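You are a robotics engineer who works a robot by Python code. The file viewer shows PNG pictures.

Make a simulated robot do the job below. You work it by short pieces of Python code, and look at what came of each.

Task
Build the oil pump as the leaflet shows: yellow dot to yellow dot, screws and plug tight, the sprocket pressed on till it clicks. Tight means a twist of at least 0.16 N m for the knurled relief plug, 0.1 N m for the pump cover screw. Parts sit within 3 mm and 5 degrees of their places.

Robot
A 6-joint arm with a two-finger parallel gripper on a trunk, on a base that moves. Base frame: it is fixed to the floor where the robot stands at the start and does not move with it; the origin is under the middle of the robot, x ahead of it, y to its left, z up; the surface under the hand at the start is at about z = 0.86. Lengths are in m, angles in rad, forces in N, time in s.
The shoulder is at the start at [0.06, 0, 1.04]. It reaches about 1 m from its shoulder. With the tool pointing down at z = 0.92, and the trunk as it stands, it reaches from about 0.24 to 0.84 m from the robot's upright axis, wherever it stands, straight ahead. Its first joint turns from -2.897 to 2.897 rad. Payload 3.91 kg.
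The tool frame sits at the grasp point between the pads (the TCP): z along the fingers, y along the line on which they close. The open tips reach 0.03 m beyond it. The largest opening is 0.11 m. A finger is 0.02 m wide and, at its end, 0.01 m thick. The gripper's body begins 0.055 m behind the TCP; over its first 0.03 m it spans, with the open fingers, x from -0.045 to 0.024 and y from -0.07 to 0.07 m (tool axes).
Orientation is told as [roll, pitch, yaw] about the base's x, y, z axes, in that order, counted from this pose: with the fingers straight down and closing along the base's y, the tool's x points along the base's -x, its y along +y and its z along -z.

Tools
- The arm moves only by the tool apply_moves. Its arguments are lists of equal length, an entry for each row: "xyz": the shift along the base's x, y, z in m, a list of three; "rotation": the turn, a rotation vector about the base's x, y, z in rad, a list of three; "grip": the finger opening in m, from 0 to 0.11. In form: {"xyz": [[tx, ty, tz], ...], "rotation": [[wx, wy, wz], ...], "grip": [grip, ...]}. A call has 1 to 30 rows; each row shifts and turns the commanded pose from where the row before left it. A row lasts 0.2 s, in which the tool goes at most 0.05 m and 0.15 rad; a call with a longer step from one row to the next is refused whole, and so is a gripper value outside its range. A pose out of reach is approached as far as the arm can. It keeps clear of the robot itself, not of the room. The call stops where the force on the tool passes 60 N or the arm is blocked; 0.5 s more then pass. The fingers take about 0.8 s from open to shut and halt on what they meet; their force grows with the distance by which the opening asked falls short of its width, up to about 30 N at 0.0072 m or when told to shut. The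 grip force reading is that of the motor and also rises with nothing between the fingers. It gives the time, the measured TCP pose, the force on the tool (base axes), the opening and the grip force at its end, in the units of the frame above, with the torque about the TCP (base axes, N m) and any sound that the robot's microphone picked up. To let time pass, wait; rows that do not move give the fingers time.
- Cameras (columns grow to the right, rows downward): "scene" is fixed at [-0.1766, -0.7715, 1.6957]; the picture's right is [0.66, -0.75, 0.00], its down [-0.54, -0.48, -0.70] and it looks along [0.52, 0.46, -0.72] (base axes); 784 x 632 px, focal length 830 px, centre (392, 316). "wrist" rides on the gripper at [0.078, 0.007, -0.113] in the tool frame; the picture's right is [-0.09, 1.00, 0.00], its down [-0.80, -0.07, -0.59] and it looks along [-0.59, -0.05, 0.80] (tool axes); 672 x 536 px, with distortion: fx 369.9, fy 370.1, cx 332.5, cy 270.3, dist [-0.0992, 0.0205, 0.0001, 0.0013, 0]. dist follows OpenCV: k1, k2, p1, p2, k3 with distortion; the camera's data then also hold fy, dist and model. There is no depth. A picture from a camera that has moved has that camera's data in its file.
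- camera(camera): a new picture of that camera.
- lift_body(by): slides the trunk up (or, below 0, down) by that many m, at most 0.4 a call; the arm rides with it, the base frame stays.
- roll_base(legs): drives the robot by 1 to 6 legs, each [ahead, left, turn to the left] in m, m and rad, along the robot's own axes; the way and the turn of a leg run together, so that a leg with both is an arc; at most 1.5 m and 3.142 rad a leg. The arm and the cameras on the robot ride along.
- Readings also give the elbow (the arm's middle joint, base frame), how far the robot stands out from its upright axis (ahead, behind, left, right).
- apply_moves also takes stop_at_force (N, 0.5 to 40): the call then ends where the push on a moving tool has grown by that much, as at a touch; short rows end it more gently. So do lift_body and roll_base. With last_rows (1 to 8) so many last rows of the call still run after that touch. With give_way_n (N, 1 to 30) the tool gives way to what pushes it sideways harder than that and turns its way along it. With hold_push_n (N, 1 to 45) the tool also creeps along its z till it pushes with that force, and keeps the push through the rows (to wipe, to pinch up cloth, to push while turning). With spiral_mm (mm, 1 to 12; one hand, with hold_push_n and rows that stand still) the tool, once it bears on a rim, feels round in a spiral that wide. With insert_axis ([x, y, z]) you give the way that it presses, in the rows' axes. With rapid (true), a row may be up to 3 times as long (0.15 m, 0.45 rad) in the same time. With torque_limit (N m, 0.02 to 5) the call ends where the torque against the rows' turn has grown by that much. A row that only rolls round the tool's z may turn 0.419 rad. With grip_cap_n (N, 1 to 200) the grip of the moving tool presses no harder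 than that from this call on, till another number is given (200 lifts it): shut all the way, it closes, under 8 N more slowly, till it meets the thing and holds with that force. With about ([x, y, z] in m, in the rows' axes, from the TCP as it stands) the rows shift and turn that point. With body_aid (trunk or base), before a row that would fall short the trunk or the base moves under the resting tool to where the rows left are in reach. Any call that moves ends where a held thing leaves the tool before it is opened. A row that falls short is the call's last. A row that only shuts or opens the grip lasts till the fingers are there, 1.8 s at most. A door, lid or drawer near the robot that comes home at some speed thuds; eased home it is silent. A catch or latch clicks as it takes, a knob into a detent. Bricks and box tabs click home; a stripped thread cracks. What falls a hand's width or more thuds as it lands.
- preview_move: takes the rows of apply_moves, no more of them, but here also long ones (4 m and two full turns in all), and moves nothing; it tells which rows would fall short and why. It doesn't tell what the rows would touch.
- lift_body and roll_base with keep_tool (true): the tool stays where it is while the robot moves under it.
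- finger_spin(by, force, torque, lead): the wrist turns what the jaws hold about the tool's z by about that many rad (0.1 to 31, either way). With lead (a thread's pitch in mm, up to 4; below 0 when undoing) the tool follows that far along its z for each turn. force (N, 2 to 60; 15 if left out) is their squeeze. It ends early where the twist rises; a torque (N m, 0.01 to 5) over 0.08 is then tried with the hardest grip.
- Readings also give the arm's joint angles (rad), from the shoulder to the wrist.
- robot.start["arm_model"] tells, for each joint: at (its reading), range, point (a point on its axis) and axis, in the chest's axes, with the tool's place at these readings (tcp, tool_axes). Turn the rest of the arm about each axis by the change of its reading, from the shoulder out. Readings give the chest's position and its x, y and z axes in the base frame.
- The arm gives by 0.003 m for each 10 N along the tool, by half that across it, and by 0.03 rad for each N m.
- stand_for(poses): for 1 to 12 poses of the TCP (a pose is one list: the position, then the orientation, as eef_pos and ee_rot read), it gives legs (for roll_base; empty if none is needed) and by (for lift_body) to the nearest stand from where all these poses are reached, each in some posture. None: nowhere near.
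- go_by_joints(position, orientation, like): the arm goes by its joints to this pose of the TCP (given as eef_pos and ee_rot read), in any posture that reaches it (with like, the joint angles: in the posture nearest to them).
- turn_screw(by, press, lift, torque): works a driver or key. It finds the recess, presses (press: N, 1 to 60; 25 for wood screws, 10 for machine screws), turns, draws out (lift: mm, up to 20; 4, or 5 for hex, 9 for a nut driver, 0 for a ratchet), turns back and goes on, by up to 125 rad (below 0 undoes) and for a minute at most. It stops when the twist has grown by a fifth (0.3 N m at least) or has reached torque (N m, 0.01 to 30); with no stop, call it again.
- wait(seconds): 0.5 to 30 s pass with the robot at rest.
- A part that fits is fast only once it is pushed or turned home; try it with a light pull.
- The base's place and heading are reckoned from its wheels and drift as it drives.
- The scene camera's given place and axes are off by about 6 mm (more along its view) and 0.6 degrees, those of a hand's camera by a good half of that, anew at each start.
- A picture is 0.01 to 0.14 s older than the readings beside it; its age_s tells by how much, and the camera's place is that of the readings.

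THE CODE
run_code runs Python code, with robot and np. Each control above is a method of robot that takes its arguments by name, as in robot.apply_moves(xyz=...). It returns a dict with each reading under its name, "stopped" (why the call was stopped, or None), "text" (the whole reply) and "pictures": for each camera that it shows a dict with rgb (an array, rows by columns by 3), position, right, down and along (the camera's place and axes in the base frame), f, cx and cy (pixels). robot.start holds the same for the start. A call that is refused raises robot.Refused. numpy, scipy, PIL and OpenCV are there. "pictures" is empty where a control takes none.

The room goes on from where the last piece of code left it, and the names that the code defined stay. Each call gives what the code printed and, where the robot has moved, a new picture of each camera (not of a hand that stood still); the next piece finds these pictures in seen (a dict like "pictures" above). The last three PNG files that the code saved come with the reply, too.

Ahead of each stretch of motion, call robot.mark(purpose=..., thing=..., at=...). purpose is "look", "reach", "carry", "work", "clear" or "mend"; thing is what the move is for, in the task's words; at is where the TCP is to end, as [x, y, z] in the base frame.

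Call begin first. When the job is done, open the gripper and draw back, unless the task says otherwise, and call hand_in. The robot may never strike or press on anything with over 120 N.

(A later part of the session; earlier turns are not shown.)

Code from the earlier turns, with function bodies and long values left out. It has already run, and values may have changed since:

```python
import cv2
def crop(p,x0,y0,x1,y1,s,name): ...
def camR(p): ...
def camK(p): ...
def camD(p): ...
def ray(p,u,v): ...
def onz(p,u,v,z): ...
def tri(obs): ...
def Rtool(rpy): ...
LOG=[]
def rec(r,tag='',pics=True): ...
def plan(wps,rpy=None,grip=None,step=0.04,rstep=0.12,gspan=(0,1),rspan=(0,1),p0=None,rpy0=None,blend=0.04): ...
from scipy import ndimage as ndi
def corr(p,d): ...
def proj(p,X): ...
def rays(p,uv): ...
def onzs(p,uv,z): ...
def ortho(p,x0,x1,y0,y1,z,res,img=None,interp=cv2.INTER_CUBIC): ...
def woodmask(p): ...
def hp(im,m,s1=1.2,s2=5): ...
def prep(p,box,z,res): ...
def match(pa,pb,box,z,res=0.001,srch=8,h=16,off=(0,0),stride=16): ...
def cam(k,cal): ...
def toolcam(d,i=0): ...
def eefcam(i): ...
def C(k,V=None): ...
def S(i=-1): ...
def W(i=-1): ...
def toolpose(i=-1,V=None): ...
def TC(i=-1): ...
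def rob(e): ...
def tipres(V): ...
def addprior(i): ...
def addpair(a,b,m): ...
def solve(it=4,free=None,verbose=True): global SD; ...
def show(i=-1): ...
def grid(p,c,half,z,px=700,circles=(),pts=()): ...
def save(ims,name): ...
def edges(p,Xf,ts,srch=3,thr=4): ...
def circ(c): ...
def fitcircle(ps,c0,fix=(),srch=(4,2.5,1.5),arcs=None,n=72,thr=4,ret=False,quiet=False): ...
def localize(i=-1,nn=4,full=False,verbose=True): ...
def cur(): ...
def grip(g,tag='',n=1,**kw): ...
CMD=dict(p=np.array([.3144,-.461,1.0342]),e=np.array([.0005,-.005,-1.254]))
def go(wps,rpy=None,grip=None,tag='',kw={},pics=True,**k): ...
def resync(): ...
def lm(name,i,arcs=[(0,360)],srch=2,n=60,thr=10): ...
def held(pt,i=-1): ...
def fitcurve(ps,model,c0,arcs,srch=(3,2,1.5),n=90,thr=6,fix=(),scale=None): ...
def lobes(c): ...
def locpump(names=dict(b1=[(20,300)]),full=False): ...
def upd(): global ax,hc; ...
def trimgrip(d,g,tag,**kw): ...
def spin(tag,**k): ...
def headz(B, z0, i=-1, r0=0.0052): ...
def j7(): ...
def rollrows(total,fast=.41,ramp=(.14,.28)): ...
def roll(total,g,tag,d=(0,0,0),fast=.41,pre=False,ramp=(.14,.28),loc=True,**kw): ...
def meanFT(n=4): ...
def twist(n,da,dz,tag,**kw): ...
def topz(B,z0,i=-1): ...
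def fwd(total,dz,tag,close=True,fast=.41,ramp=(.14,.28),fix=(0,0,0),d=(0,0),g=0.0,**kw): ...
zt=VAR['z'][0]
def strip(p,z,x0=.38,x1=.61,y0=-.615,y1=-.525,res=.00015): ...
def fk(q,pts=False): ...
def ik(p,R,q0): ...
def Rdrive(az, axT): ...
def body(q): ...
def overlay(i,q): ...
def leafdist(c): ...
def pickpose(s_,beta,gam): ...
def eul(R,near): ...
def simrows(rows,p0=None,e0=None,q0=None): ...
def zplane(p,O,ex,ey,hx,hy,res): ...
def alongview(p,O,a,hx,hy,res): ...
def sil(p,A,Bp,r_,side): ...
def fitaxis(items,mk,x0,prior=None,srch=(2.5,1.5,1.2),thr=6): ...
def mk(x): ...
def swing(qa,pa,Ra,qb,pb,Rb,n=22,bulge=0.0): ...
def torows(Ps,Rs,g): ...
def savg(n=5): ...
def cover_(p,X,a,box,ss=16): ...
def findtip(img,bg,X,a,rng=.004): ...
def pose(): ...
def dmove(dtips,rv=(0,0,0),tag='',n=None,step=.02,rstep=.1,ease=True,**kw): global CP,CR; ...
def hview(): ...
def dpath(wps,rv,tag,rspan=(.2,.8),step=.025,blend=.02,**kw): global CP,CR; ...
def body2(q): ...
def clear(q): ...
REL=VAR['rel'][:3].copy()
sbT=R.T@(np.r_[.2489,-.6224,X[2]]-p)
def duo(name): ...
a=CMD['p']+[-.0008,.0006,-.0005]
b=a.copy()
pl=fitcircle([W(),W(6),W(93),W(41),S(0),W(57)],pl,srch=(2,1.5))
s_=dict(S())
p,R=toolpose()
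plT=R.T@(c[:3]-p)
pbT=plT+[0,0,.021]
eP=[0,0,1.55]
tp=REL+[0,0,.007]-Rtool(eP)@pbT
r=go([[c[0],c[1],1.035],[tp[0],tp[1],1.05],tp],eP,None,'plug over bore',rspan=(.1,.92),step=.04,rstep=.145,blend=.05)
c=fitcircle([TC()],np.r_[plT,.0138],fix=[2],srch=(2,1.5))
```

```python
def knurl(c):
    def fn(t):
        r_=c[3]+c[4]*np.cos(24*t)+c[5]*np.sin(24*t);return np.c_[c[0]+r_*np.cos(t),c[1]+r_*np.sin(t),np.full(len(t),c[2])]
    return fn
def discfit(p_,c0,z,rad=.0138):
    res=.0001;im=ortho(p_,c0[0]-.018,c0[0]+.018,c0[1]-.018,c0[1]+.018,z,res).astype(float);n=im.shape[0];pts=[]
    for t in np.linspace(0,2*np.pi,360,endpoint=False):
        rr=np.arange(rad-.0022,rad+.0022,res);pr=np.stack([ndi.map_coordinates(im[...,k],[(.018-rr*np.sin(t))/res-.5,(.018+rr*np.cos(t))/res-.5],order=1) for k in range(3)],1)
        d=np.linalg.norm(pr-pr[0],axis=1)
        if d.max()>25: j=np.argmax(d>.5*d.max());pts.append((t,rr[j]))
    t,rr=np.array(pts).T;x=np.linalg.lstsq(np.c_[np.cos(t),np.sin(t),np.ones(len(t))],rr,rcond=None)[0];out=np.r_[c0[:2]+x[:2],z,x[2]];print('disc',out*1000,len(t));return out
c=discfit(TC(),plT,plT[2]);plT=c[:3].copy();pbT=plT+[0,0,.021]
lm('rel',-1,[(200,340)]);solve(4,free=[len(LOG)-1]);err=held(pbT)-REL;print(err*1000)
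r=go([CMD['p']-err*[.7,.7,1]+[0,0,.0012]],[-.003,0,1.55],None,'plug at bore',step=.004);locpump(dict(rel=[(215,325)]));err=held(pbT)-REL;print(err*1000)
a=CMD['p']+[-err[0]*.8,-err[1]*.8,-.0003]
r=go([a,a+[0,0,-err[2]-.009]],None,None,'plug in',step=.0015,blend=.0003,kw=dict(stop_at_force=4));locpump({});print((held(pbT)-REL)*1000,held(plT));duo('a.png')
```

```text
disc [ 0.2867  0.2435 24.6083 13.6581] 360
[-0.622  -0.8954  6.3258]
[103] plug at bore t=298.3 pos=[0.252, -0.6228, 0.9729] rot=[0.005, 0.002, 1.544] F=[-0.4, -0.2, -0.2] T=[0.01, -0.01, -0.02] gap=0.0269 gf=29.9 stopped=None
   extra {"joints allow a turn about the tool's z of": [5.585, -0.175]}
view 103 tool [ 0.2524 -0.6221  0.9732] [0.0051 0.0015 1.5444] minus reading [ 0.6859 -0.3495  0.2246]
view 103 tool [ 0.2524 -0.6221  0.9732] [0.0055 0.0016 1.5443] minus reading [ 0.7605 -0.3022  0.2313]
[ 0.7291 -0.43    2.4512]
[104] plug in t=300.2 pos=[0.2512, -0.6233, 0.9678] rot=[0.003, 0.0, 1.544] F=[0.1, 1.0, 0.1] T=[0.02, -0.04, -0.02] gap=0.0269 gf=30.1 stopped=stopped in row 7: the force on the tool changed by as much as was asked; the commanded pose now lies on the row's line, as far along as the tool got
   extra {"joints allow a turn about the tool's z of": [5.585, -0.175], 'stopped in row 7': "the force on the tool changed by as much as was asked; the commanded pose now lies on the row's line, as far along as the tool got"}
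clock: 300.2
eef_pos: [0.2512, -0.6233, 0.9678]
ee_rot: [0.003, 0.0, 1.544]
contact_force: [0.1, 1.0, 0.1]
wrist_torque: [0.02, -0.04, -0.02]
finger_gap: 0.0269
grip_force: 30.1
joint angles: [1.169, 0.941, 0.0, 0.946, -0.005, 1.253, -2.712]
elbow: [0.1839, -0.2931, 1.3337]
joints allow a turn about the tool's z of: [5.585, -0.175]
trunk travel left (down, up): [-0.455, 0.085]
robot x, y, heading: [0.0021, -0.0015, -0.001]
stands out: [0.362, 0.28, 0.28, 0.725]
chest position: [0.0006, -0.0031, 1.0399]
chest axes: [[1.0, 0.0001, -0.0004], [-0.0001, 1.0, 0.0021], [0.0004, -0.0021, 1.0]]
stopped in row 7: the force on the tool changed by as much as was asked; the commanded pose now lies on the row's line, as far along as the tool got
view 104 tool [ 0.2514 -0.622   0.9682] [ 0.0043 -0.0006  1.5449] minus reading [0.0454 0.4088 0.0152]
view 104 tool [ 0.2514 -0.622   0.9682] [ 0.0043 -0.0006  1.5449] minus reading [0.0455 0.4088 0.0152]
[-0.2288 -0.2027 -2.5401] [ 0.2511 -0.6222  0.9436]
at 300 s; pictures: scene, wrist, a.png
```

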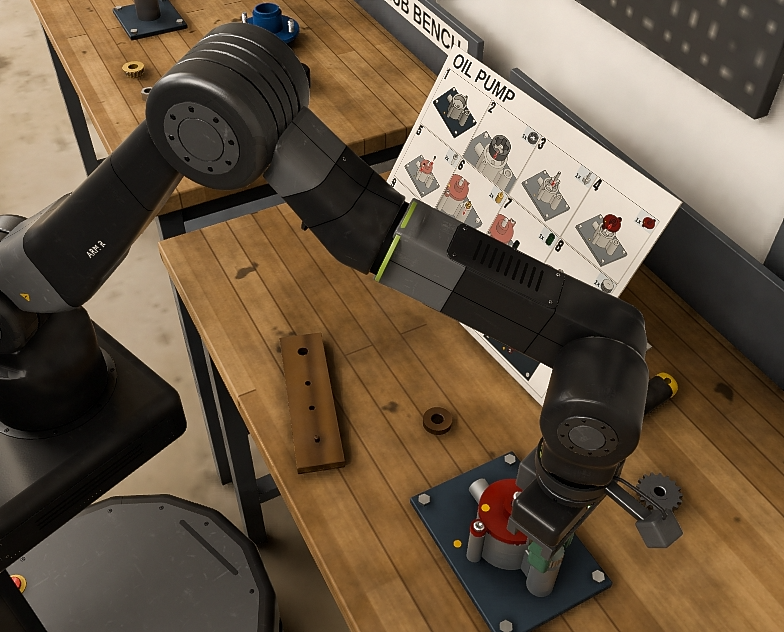

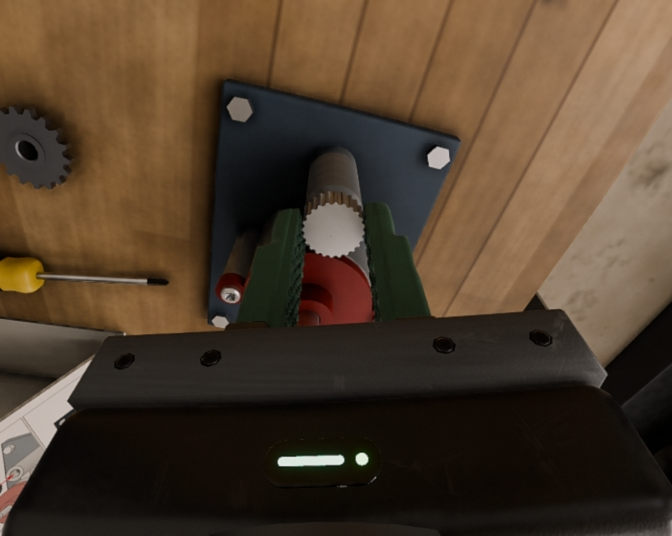

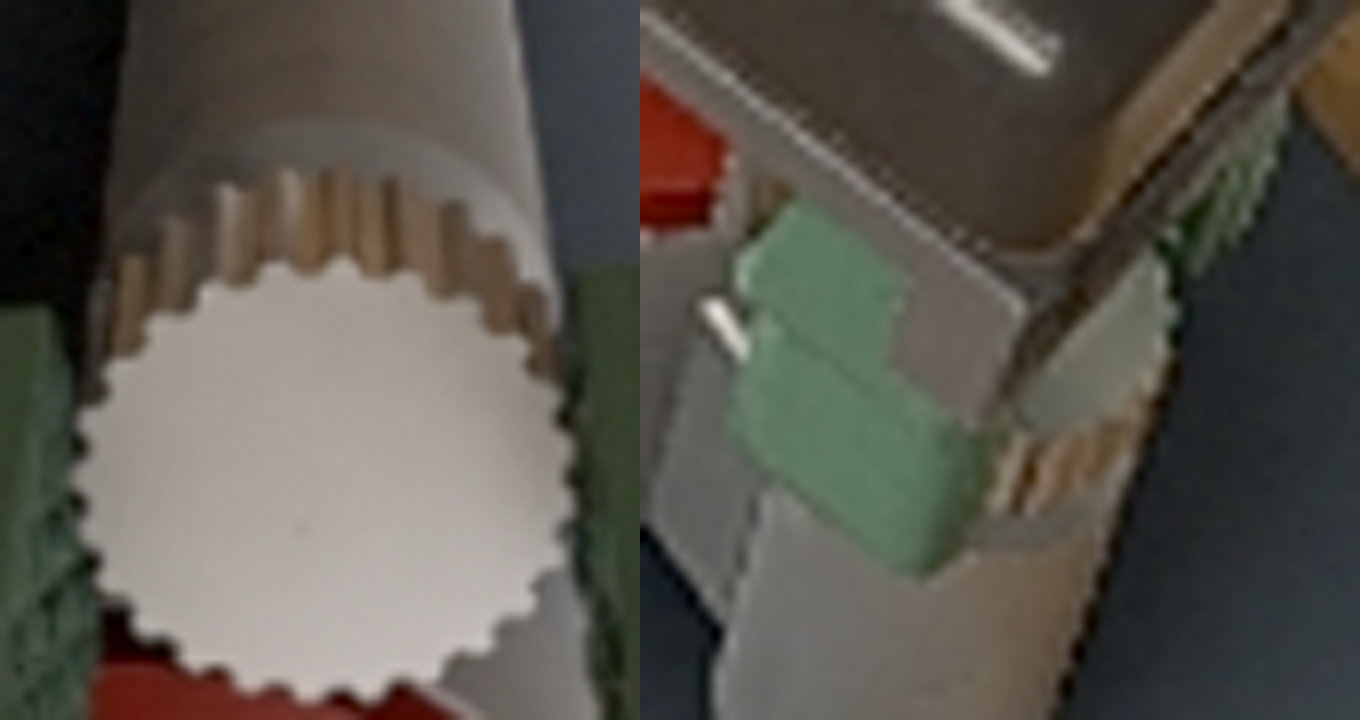

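```python
import inspect
robot.mark(purpose='work',thing='knurled relief plug',at=[float(REL[0]),float(REL[1]),0.962])
r=fwd(5.4,-0.0016,'plug stroke1',close=False,g=0.015,torque_limit=0.3)
print(r['text']);print(toolpose())
duo('a.png')
```

```text
[105] plug stroke1 t=303.8 pos=[0.2519, -0.6211, 0.9662] rot=[0.002, 0.004, 2.43] F=[-0.7, -1.1, 2.3] T=[-0.05, 0.0, 0.06] gap=0.0269 gf=30.1 stopped=None
   extra {"joints allow a turn about the tool's z of": [0.175, -5.585]}
   j7 -2.712 -> 2.684
view 105 tool [ 0.2514 -0.6212  0.9664] [0.0042 0.0021 2.4298] minus reading [-0.1742 -0.0731 -0.0864]
clock: 303.8
eef_pos: [0.2519, -0.6211, 0.9662]
ee_rot: [0.002, 0.004, 2.43]
contact_force: [-0.7, -1.1, 2.3]
wrist_torque: [-0.05, 0.0, 0.06]
finger_gap: 0.0269
grip_force: 30.1
joint angles: [1.171, 0.941, 0.0, 0.951, -0.003, 1.243, 2.684]
elbow: [0.1839, -0.2931, 1.3337]
joints allow a turn about the tool's z of: [0.175, -5.585]
trunk travel left (down, up): [-0.455, 0.085]
robot x, y, heading: [0.0021, -0.0015, -0.001]
stands out: [0.361, 0.28, 0.28, 0.703]
chest position: [0.0003, -0.0032, 1.04]
chest axes: [[1.0, -0.0001, -0.0002], [0.0001, 1.0, 0.0022], [0.0002, -0.0022, 1.0]]
(array([ 0.2514, -0.6212,  0.9664]), array([[ 0.7572, -0.6532, -0.0012],
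       [-0.6532, -0.7572, -0.0046],
       [ 0.0021,  0.0042, -1.    ]]))
at 304 s; pictures: scene, wrist, a.png
```

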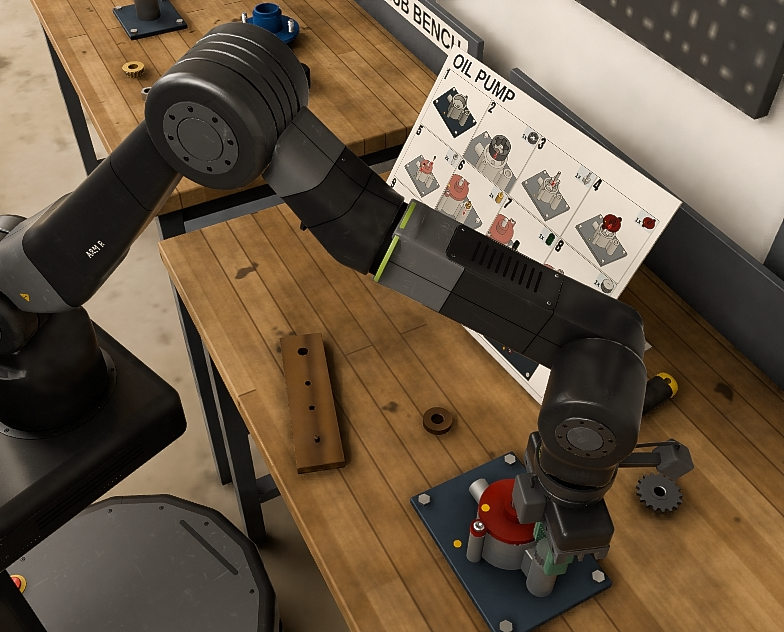

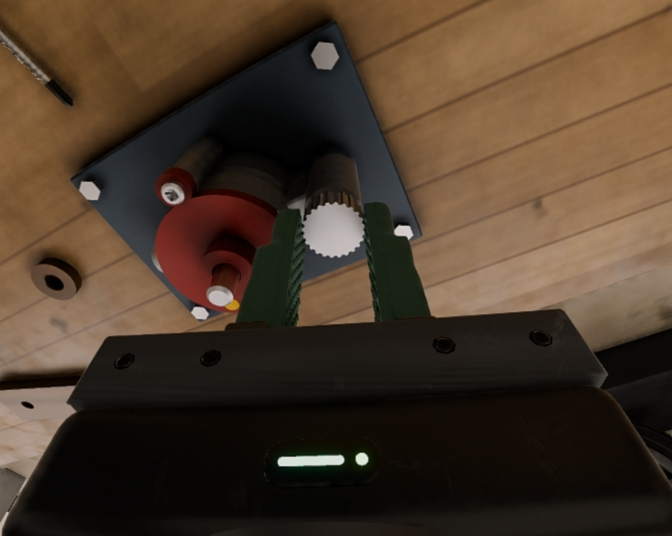

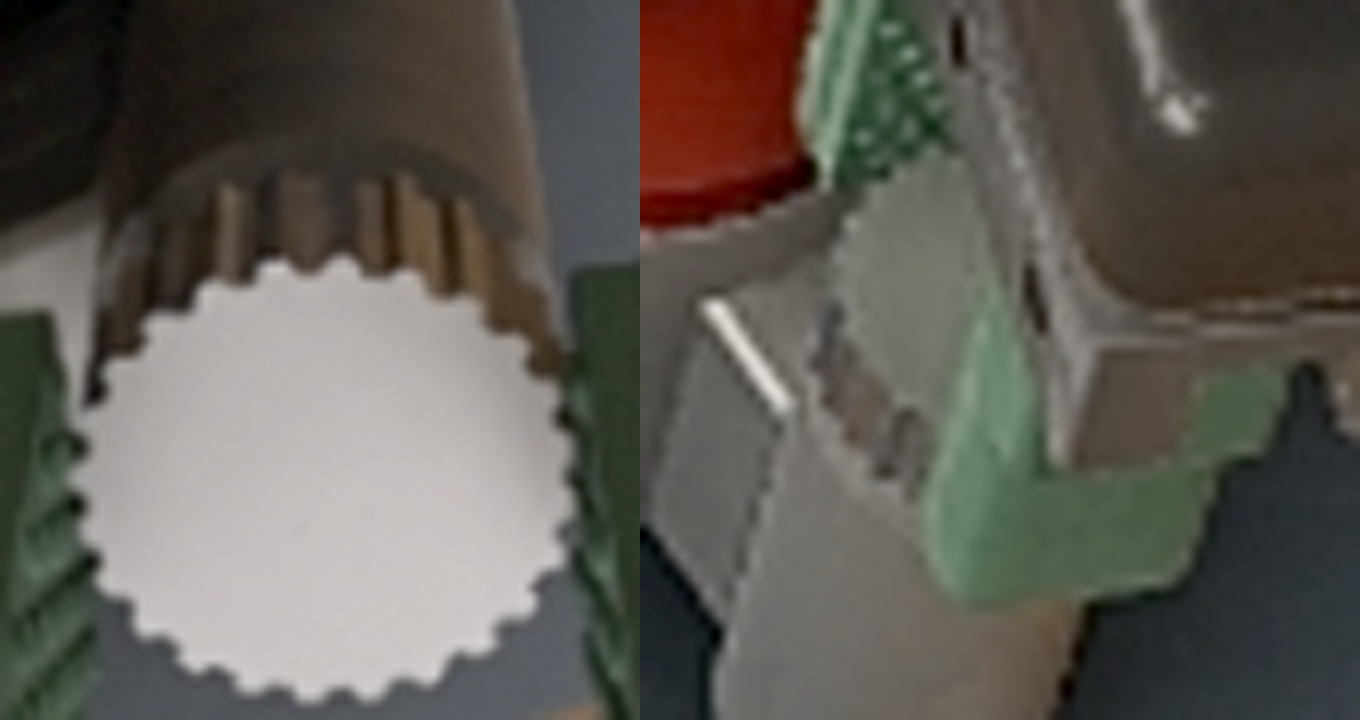

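```python
discfit(W(),REL,0.9418)
r=roll(-5.4,0.037,'plug back1',pre=True)
discfit(W(),REL,0.9418)
duo('a.png')
```

```text
disc [ 251.442  -621.5965  941.8      13.6472] 360
[106] plug back1 t=308.4 pos=[0.2519, -0.6216, 0.9658] rot=[0.002, 0.004, 1.551] F=[0.7, -0.4, -0.1] T=[0.0, -0.04, -0.02] gap=0.0368 gf=0.1 stopped=None
   extra {"joints allow a turn about the tool's z of": [5.585, -0.175]}
   j7 2.684 -> -2.723
view 106 tool [ 0.2512 -0.6224  0.9661] [0.0024 0.0022 1.5525] minus reading [ 0.1061 -0.2405  0.0741]
disc [ 251.247  -621.7364  941.8      13.7047] 360
at 308 s; pictures: scene, wrist, a.png
```

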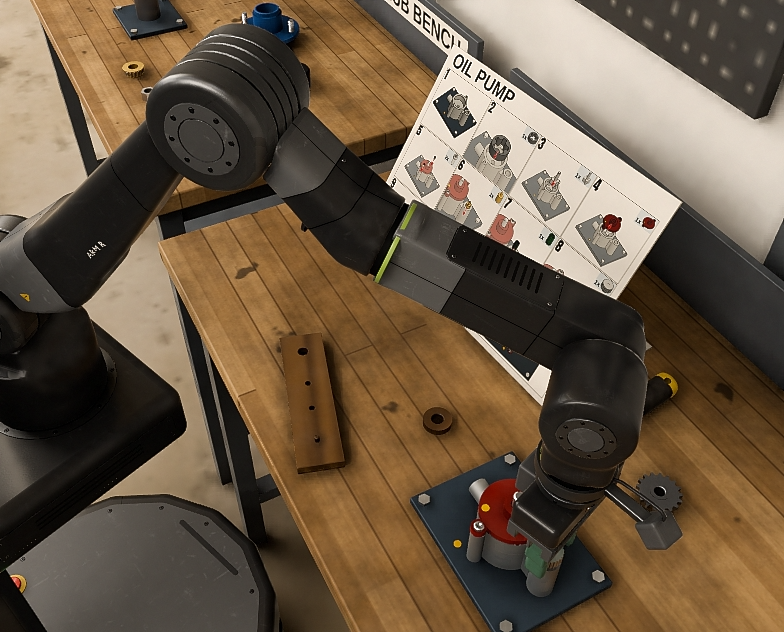

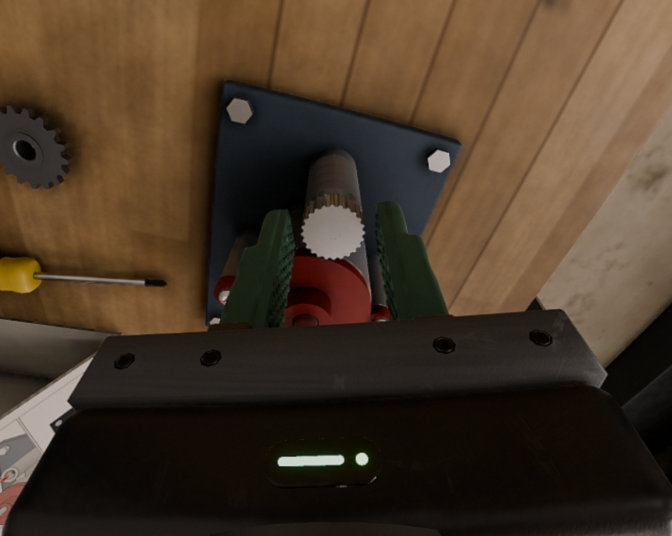

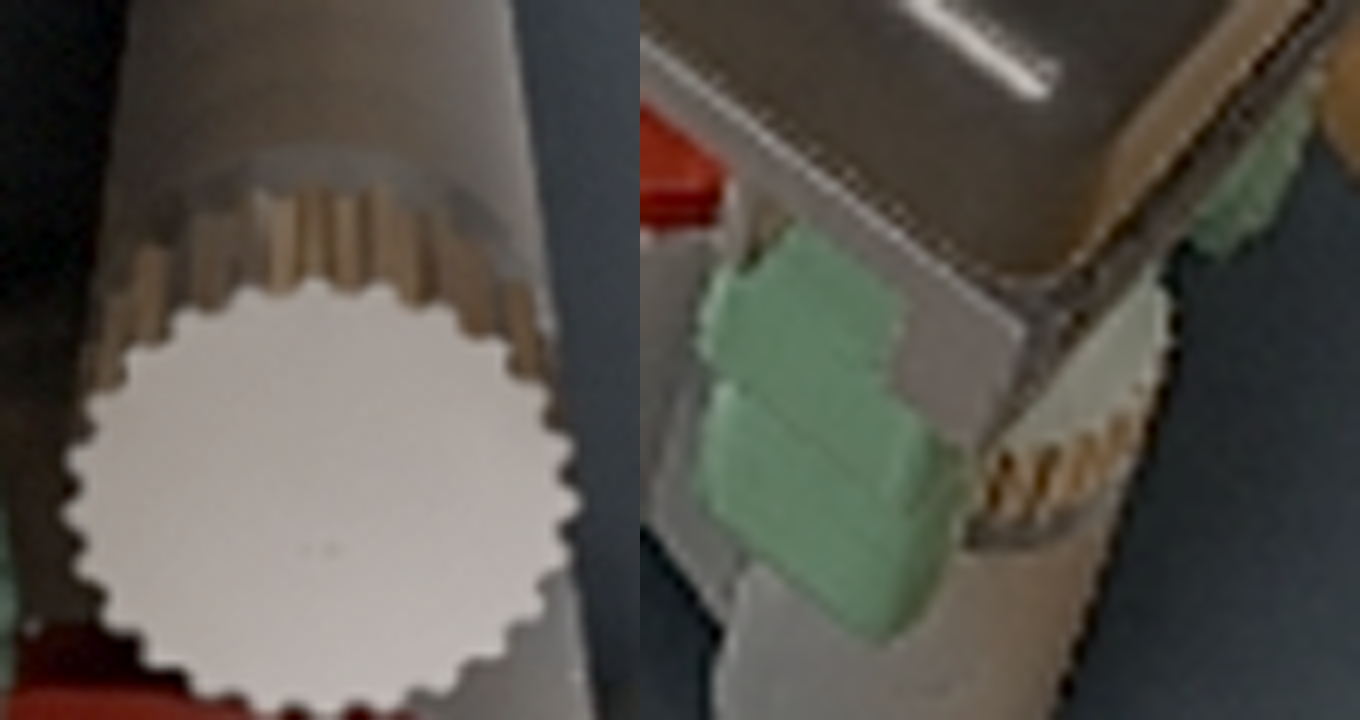

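```python
r=fwd(5.4,-0.0013,'plug stroke2',close=True,g=0.015,torque_limit=0.3)
print(toolpose()[0])
discfit(W(),REL,0.9405)
duo('a.png')
```

```text
[107] plug stroke2 t=312.6 pos=[0.2523, -0.6232, 0.9648] rot=[-0.003, 0.005, 2.432] F=[1.0, -0.4, -0.4] T=[-0.02, -0.03, -0.01] gap=0.0269 gf=30.3 stopped=None
   extra {"joints allow a turn about the tool's z of": [0.175, -5.585]}
   j7 -2.723 -> 2.679
view 107 tool [ 0.2519 -0.6227  0.9651] [-0.0028  0.0041  2.4321] minus reading [-0.2452  0.2775 -0.0024]
[ 0.2519 -0.6227  0.9651]
disc [ 251.1758 -622.2003  940.5      13.6928] 360
at 313 s; pictures: scene, wrist, a.png
```

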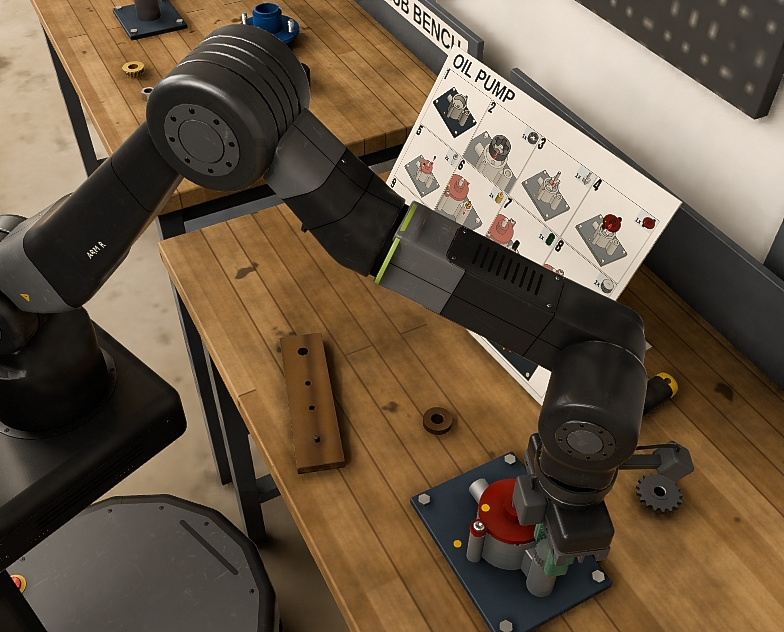

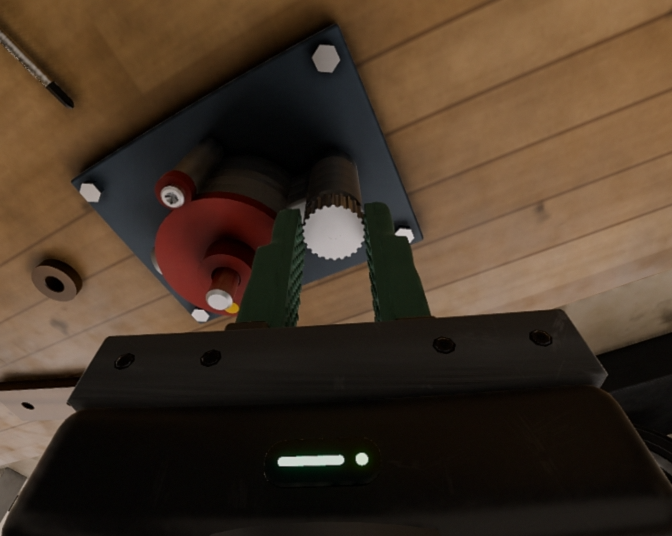

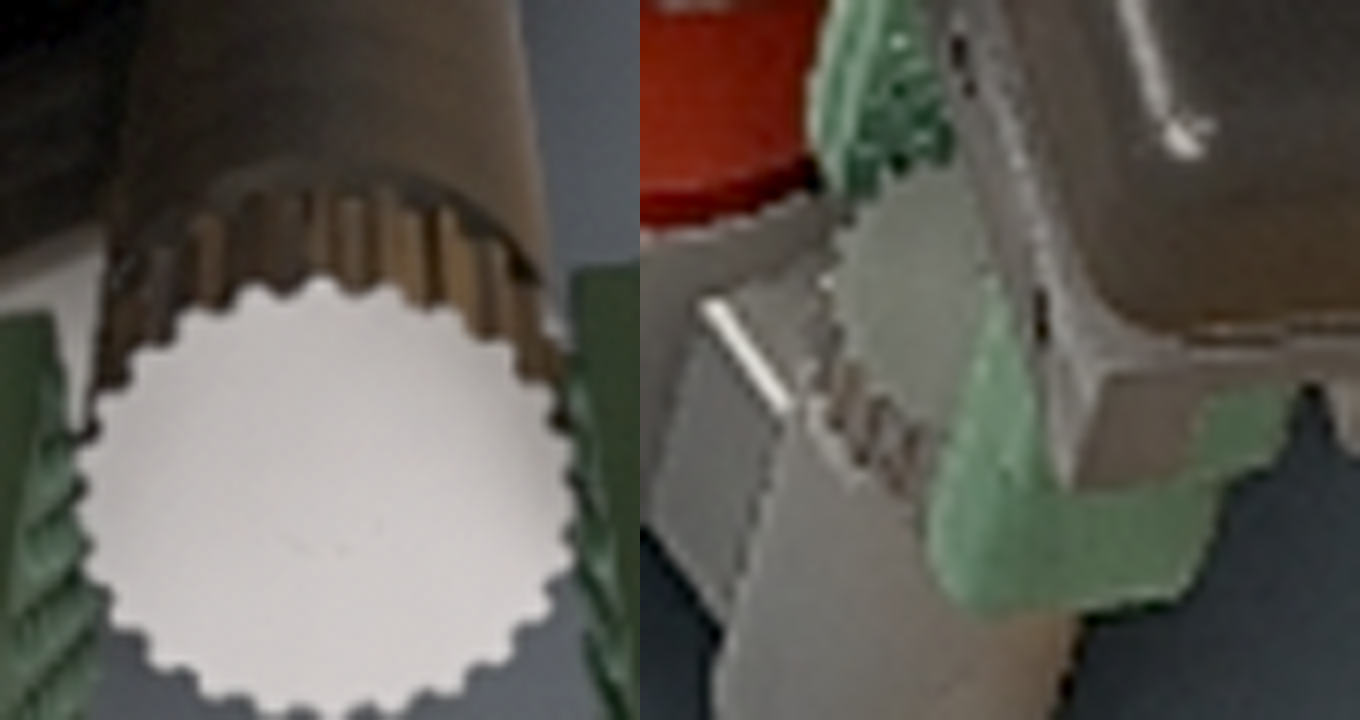

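```python
r=roll(-5.4,0.037,'plug back2',pre=True)
discfit(W(),REL,0.9405)
r=fwd(5.4,-0.0013,'plug stroke3',close=True,g=0.015,torque_limit=0.3)
print(r['text'])
print(toolpose()[0])
discfit(W(),REL,0.9392)
duo('a.png')
```

```text
[108] plug back2 t=316.8 pos=[0.2527, -0.6228, 0.9648] rot=[0.002, 0.003, 1.548] F=[0.8, 1.0, 0.4] T=[-0.02, 0.0, 0.04] gap=0.0368 gf=0.0 stopped=None
   extra {"joints allow a turn about the tool's z of": [5.585, -0.175]}
   j7 2.679 -> -2.716
view 108 tool [ 0.2521 -0.6224  0.965 ] [0.0025 0.001  1.5479] minus reading [-0.67    0.0411  0.0886]
disc [ 251.2439 -621.8441  940.5      13.7253] 360
[109] plug stroke3 t=321.1 pos=[0.2513, -0.6219, 0.9628] rot=[0.003, 0.005, 2.433] F=[-0.3, -1.1, 0.4] T=[-0.04, 0.04, -0.01] gap=0.0268 gf=29.7 stopped=None
   extra {"joints allow a turn about the tool's z of": [0.175, -5.585]}
   j7 -2.716 -> 2.683
view 109 tool [ 0.2511 -0.6216  0.9629] [0.0034 0.0039 2.4326] minus reading [ 0.  0. -0.]
clock: 321.1
eef_pos: [0.2513, -0.6219, 0.9628]
ee_rot: [0.003, 0.005, 2.433]
contact_force: [-0.3, -1.1, 0.4]
wrist_torque: [-0.04, 0.04, -0.01]
finger_gap: 0.0268
grip_force: 29.7
joint angles: [1.171, 0.944, 0.0, 0.955, -0.002, 1.236, 2.683]
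elbow: [0.1846, -0.2928, 1.3331]
joints allow a turn about the tool's z of: [0.175, -5.585]
trunk travel left (down, up): [-0.455, 0.085]
robot x, y, heading: [0.0021, -0.0015, -0.001]
stands out: [0.361, 0.28, 0.28, 0.703]
chest position: [0.0004, -0.0034, 1.0399]
chest axes: [[1.0, -0.0001, -0.0003], [0.0001, 1.0, 0.0024], [0.0003, -0.0024, 1.0]]
[ 0.2511 -0.6216  0.9629]
disc [ 250.6291 -621.5845  939.2      13.6728] 360
at 321 s; pictures: scene, wrist, a.png
```

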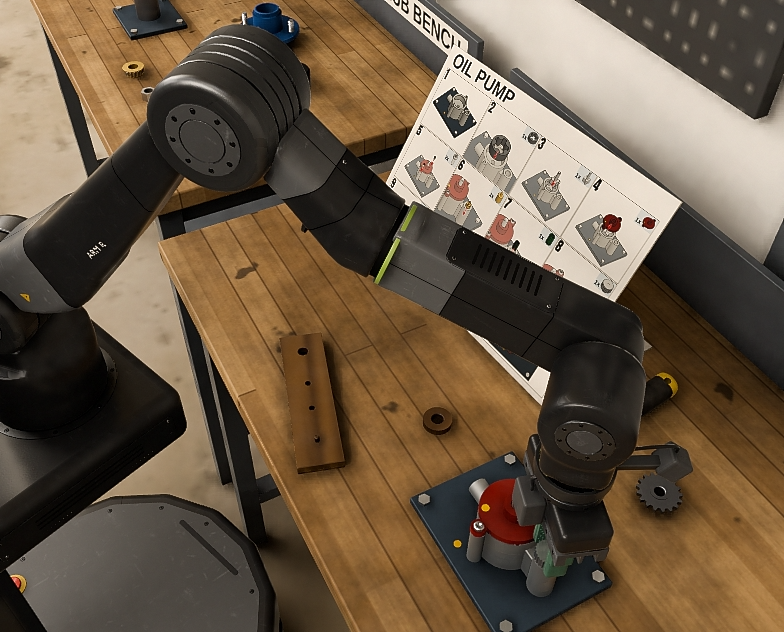

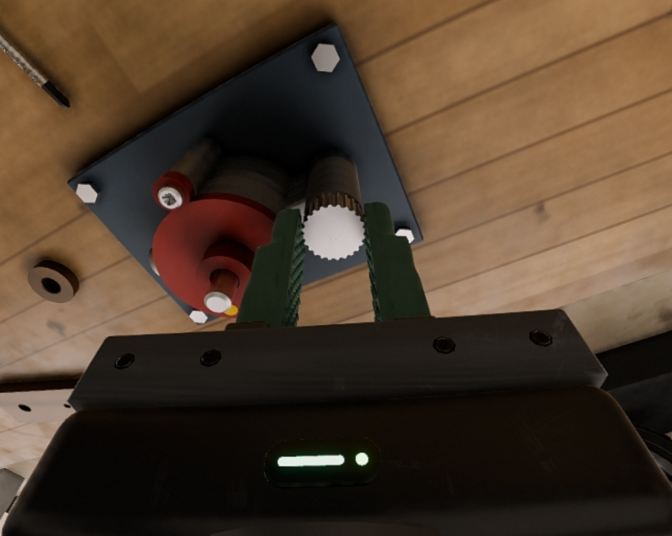

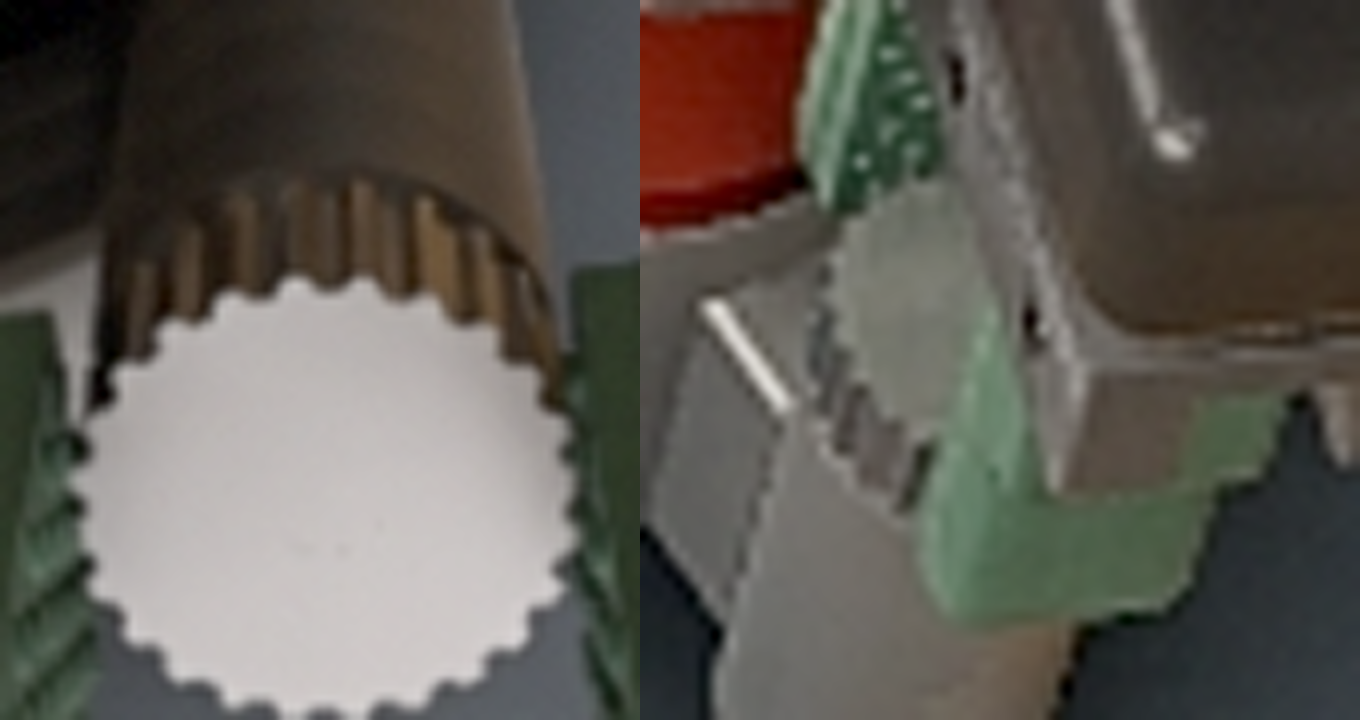

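```python
def prof(i,rad=0.0138):
    c=W(i);pos=np.array(c['position']);u=pos[:2]-REL[:2];a0=np.arctan2(u[1],u[0])
    zs=np.arange(0.946,0.915,-0.0001);an=a0+np.linspace(-1.2,1.2,330)
    A,Z=np.meshgrid(an,zs)
    P=np.stack([REL[0]+rad*np.cos(A),REL[1]+rad*np.sin(A),Z],-1).reshape(-1,3)
    uv=np.array(proj(c,P)).reshape(len(zs),len(an),2)
    im=np.stack([ndi.map_coordinates(c['rgb'][...,k].astype(float),[uv[...,1],uv[...,0]],order=3) for k in range(3)],-1)
    im=(255*np.clip(im/255,0,1)**.55).astype(np.uint8)
    im=cv2.resize(im,None,fx=1.2,fy=2,interpolation=cv2.INTER_LINEAR)
    for z in np.arange(0.920,0.9451,0.005):
        y=int((0.946-z)/0.0001*2);cv2.line(im,(0,y),(25,y),(255,0,0),1);cv2.putText(im,f'{z:.3f}',(28,y+4),0,.4,(255,255,0),1)
    return im
save([prof(105),prof(107),prof(109)],'a.png')
```

```text
at 321 s; pictures: a.png
```

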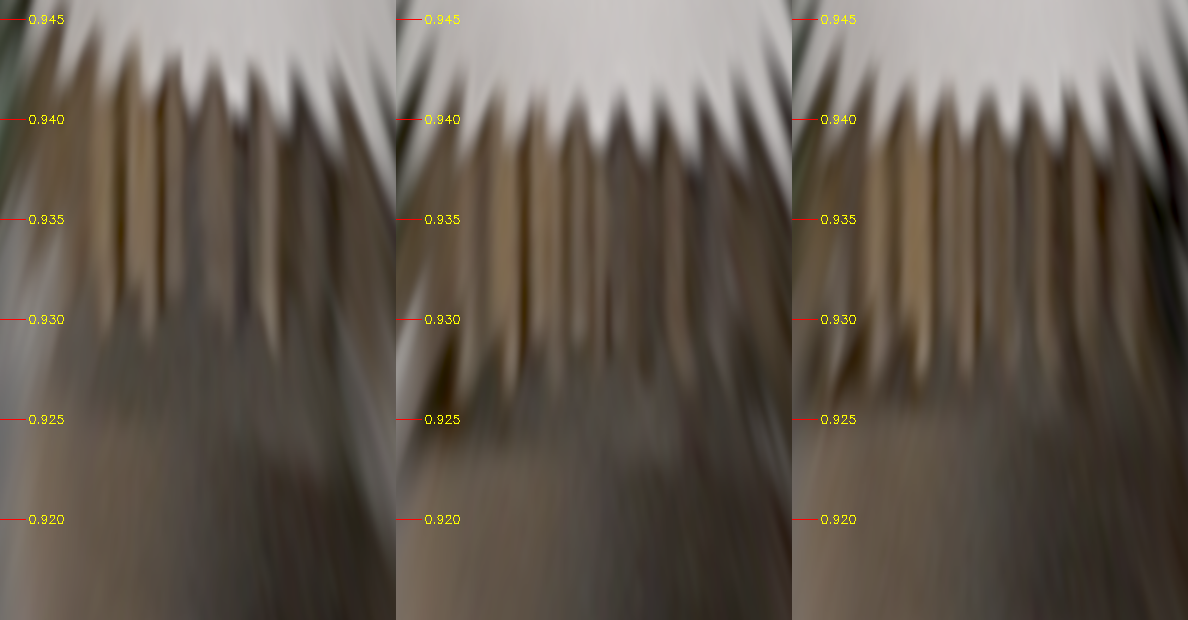

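```python
r=roll(-5.4,0.037,'plug back3',pre=True)
discfit(W(),REL,0.9392)
r=fwd(5.4,-0.0012,'plug stroke4',close=True,g=0.0245,torque_limit=0.2)
print(r['text'])
print(toolpose()[0])
discfit(W(),REL,0.9379)
duo('a.png');save([prof(109),prof(110),prof(111)],'b.png')
```

```text
[110] plug back3 t=325.2 pos=[0.2513, -0.6218, 0.9629] rot=[0.001, 0.004, 1.548] F=[-0.5, 0.0, 0.8] T=[-0.01, -0.01, -0.03] gap=0.0369 gf=0.1 stopped=None
   extra {"joints allow a turn about the tool's z of": [5.585, -0.175]}
   j7 2.683 -> -2.719
view 110 tool [ 0.2516 -0.6221  0.9633] [0.0026 0.0029 1.5514] minus reading [-0.6324  0.1445  0.2738]
disc [ 251.2497 -621.7949  939.2      13.7239] 360
[111] plug stroke4 t=329.4 pos=[0.2509, -0.6221, 0.9618] rot=[-0.004, 0.001, 2.426] F=[-0.1, 4.0, 2.5] T=[0.08, 0.04, 0.03] gap=0.0274 gf=11.4 stopped=None
   extra {"joints allow a turn about the tool's z of": [0.175, -5.585]}
   j7 -2.719 -> 2.683
view 111 tool [ 0.2506 -0.6214  0.9614] [-0.0039 -0.      2.4272] minus reading [0. 0. 0.]
clock: 329.4
eef_pos: [0.2509, -0.6221, 0.9618]
ee_rot: [-0.004, 0.001, 2.426]
contact_force: [-0.1, 4.0, 2.5]
wrist_torque: [0.08, 0.04, 0.03]
finger_gap: 0.0274
grip_force: 11.4
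joint angles: [1.173, 0.951, 0.0, 0.946, 0.003, 1.246, 2.683]
elbow: [0.1864, -0.2949, 1.3325]
joints allow a turn about the tool's z of: [0.175, -5.585]
trunk travel left (down, up): [-0.455, 0.085]
robot x, y, heading: [0.0021, -0.0015, -0.001]
stands out: [0.36, 0.28, 0.28, 0.704]
chest position: [0.0006, -0.002, 1.039]
chest axes: [[1.0, 0.0, -0.0003], [0.0, 1.0, 0.0017], [0.0003, -0.0017, 1.0]]
[ 0.2506 -0.6214  0.9614]
disc [ 250.6572 -621.4981  937.9      13.6431] 360
at 329 s; pictures: scene, wrist, a.png, b.png
```

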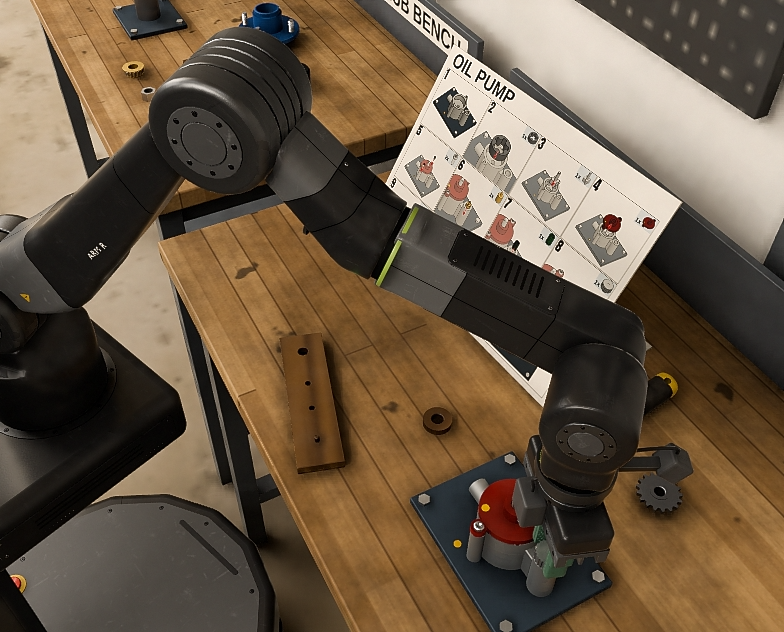

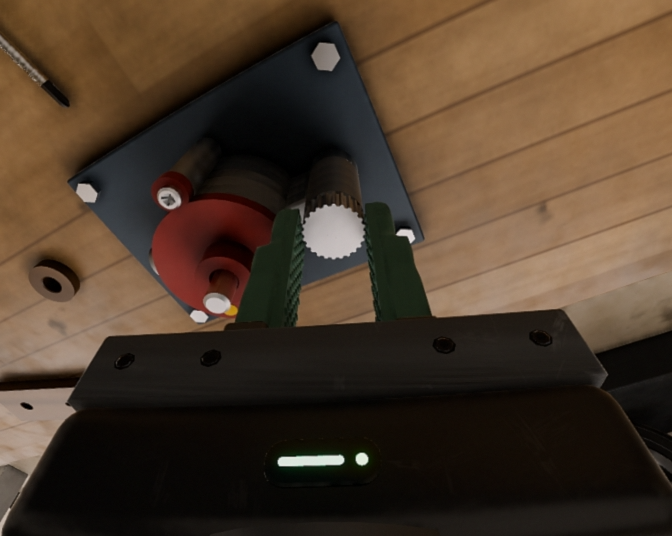

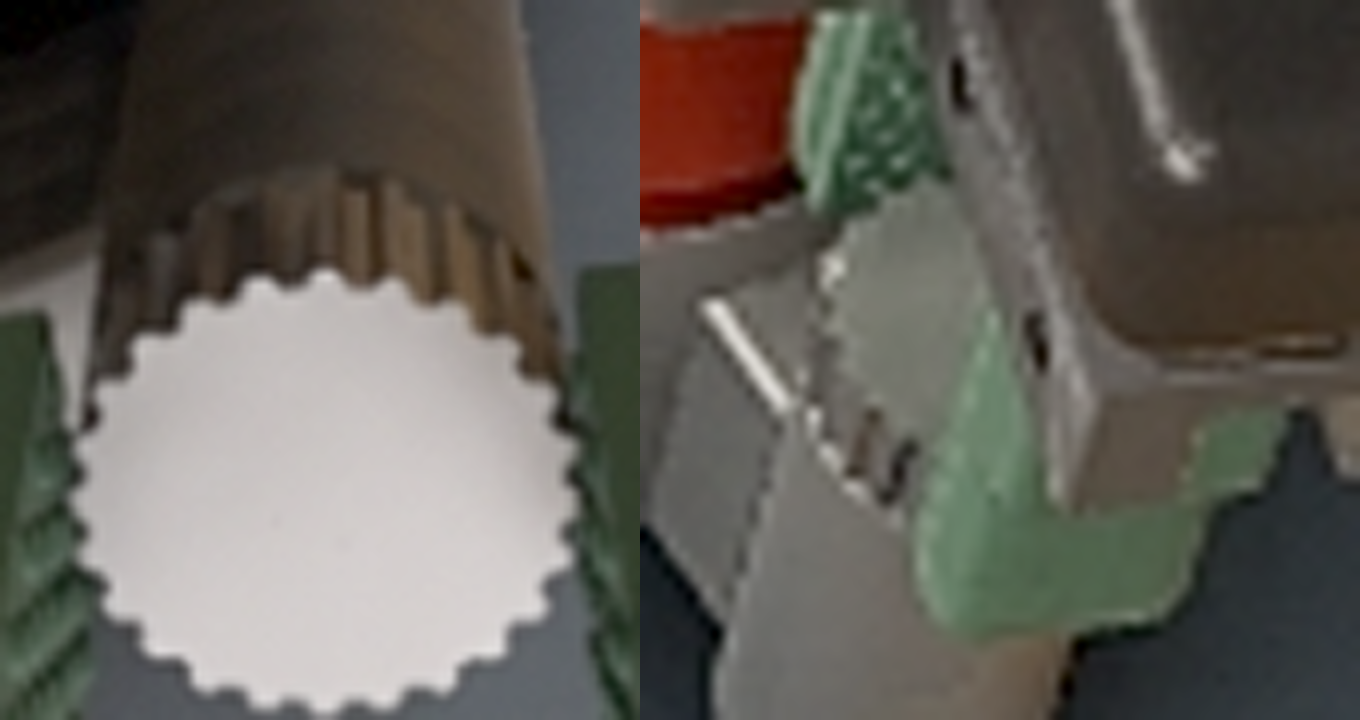

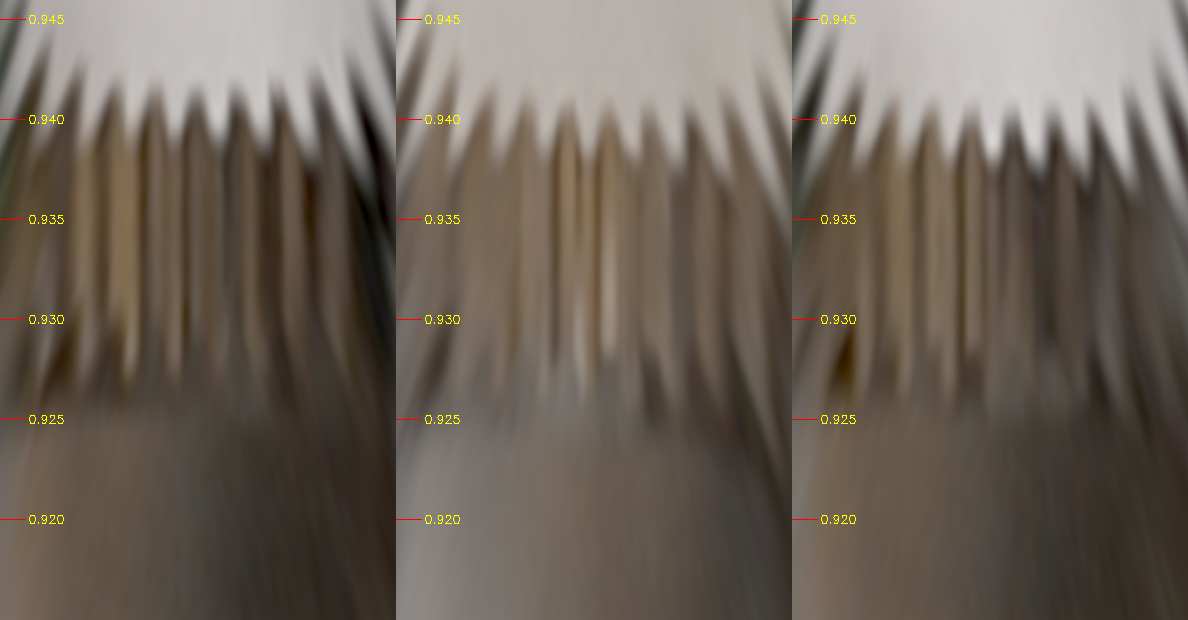

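```python
r=roll(-5.4,0.037,'plug back4',pre=True,d=(0,0.0005,0.0006))
discfit(W(),REL,0.9379)
r=fwd(4.6,-0.0007,'plug stroke5',close=True,g=0.0238,fast=.3,ramp=(.14,),torque_limit=0.19)
print(r['text'])
print(toolpose()[0])
discfit(W(),REL,0.9372)
duo('a.png');save([prof(111),prof(112),prof(113)],'b.png')
```

```text
[112] plug back4 t=334.3 pos=[0.2514, -0.6214, 0.963] rot=[-0.001, 0.006, 1.549] F=[0.1, 0.3, 0.6] T=[0.02, -0.01, 0.04] gap=0.0376 gf=0.0 stopped=None
   extra {"joints allow a turn about the tool's z of": [5.585, -0.175]}
   j7 2.683 -> -2.717
view 112 tool [ 0.2512 -0.6216  0.9629] [0.001  0.0042 1.5501] minus reading [0.4051 0.2076 0.1637]
disc [ 251.1164 -621.8669  937.9      13.7317] 360
[113] plug stroke5 t=339.2 pos=[0.252, -0.6217, 0.9615] rot=[-0.004, 0.003, -3.044] F=[1.2, 0.0, 1.5] T=[0.06, -0.02, 0.11] gap=0.0273 gf=14.8 stopped=None
   extra {"joints allow a turn about the tool's z of": [1.047, -4.887]}
   j7 -2.717 -> 1.871
view 113 tool [ 0.2522 -0.6215  0.9624] [-0.0036  0.0022 -3.0433] minus reading [-0.6513 -0.3005  0.1616]
clock: 339.2
eef_pos: [0.252, -0.6217, 0.9615]
ee_rot: [-0.004, 0.003, -3.044]
contact_force: [1.2, 0.0, 1.5]
wrist_torque: [0.06, -0.02, 0.11]
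finger_gap: 0.0273
grip_force: 14.8
joint angles: [1.171, 0.951, 0.0, 0.944, 0.003, 1.248, 1.871]
elbow: [0.1806, -0.293, 1.3309]
joints allow a turn about the tool's z of: [1.047, -4.887]
trunk travel left (down, up): [-0.455, 0.085]
robot x, y, heading: [0.0021, -0.0015, -0.001]
stands out: [0.361, 0.28, 0.28, 0.681]
chest position: [0.0011, -0.0029, 1.0407]
chest axes: [[1.0, 0.0, -0.0003], [0.0, 1.0, 0.0021], [0.0003, -0.0021, 1.0]]
[ 0.2522 -0.6215  0.9624]
disc [ 251.1133 -621.7448  937.2      13.771 ] 336
at 339 s; pictures: scene, wrist, a.png, b.png
```

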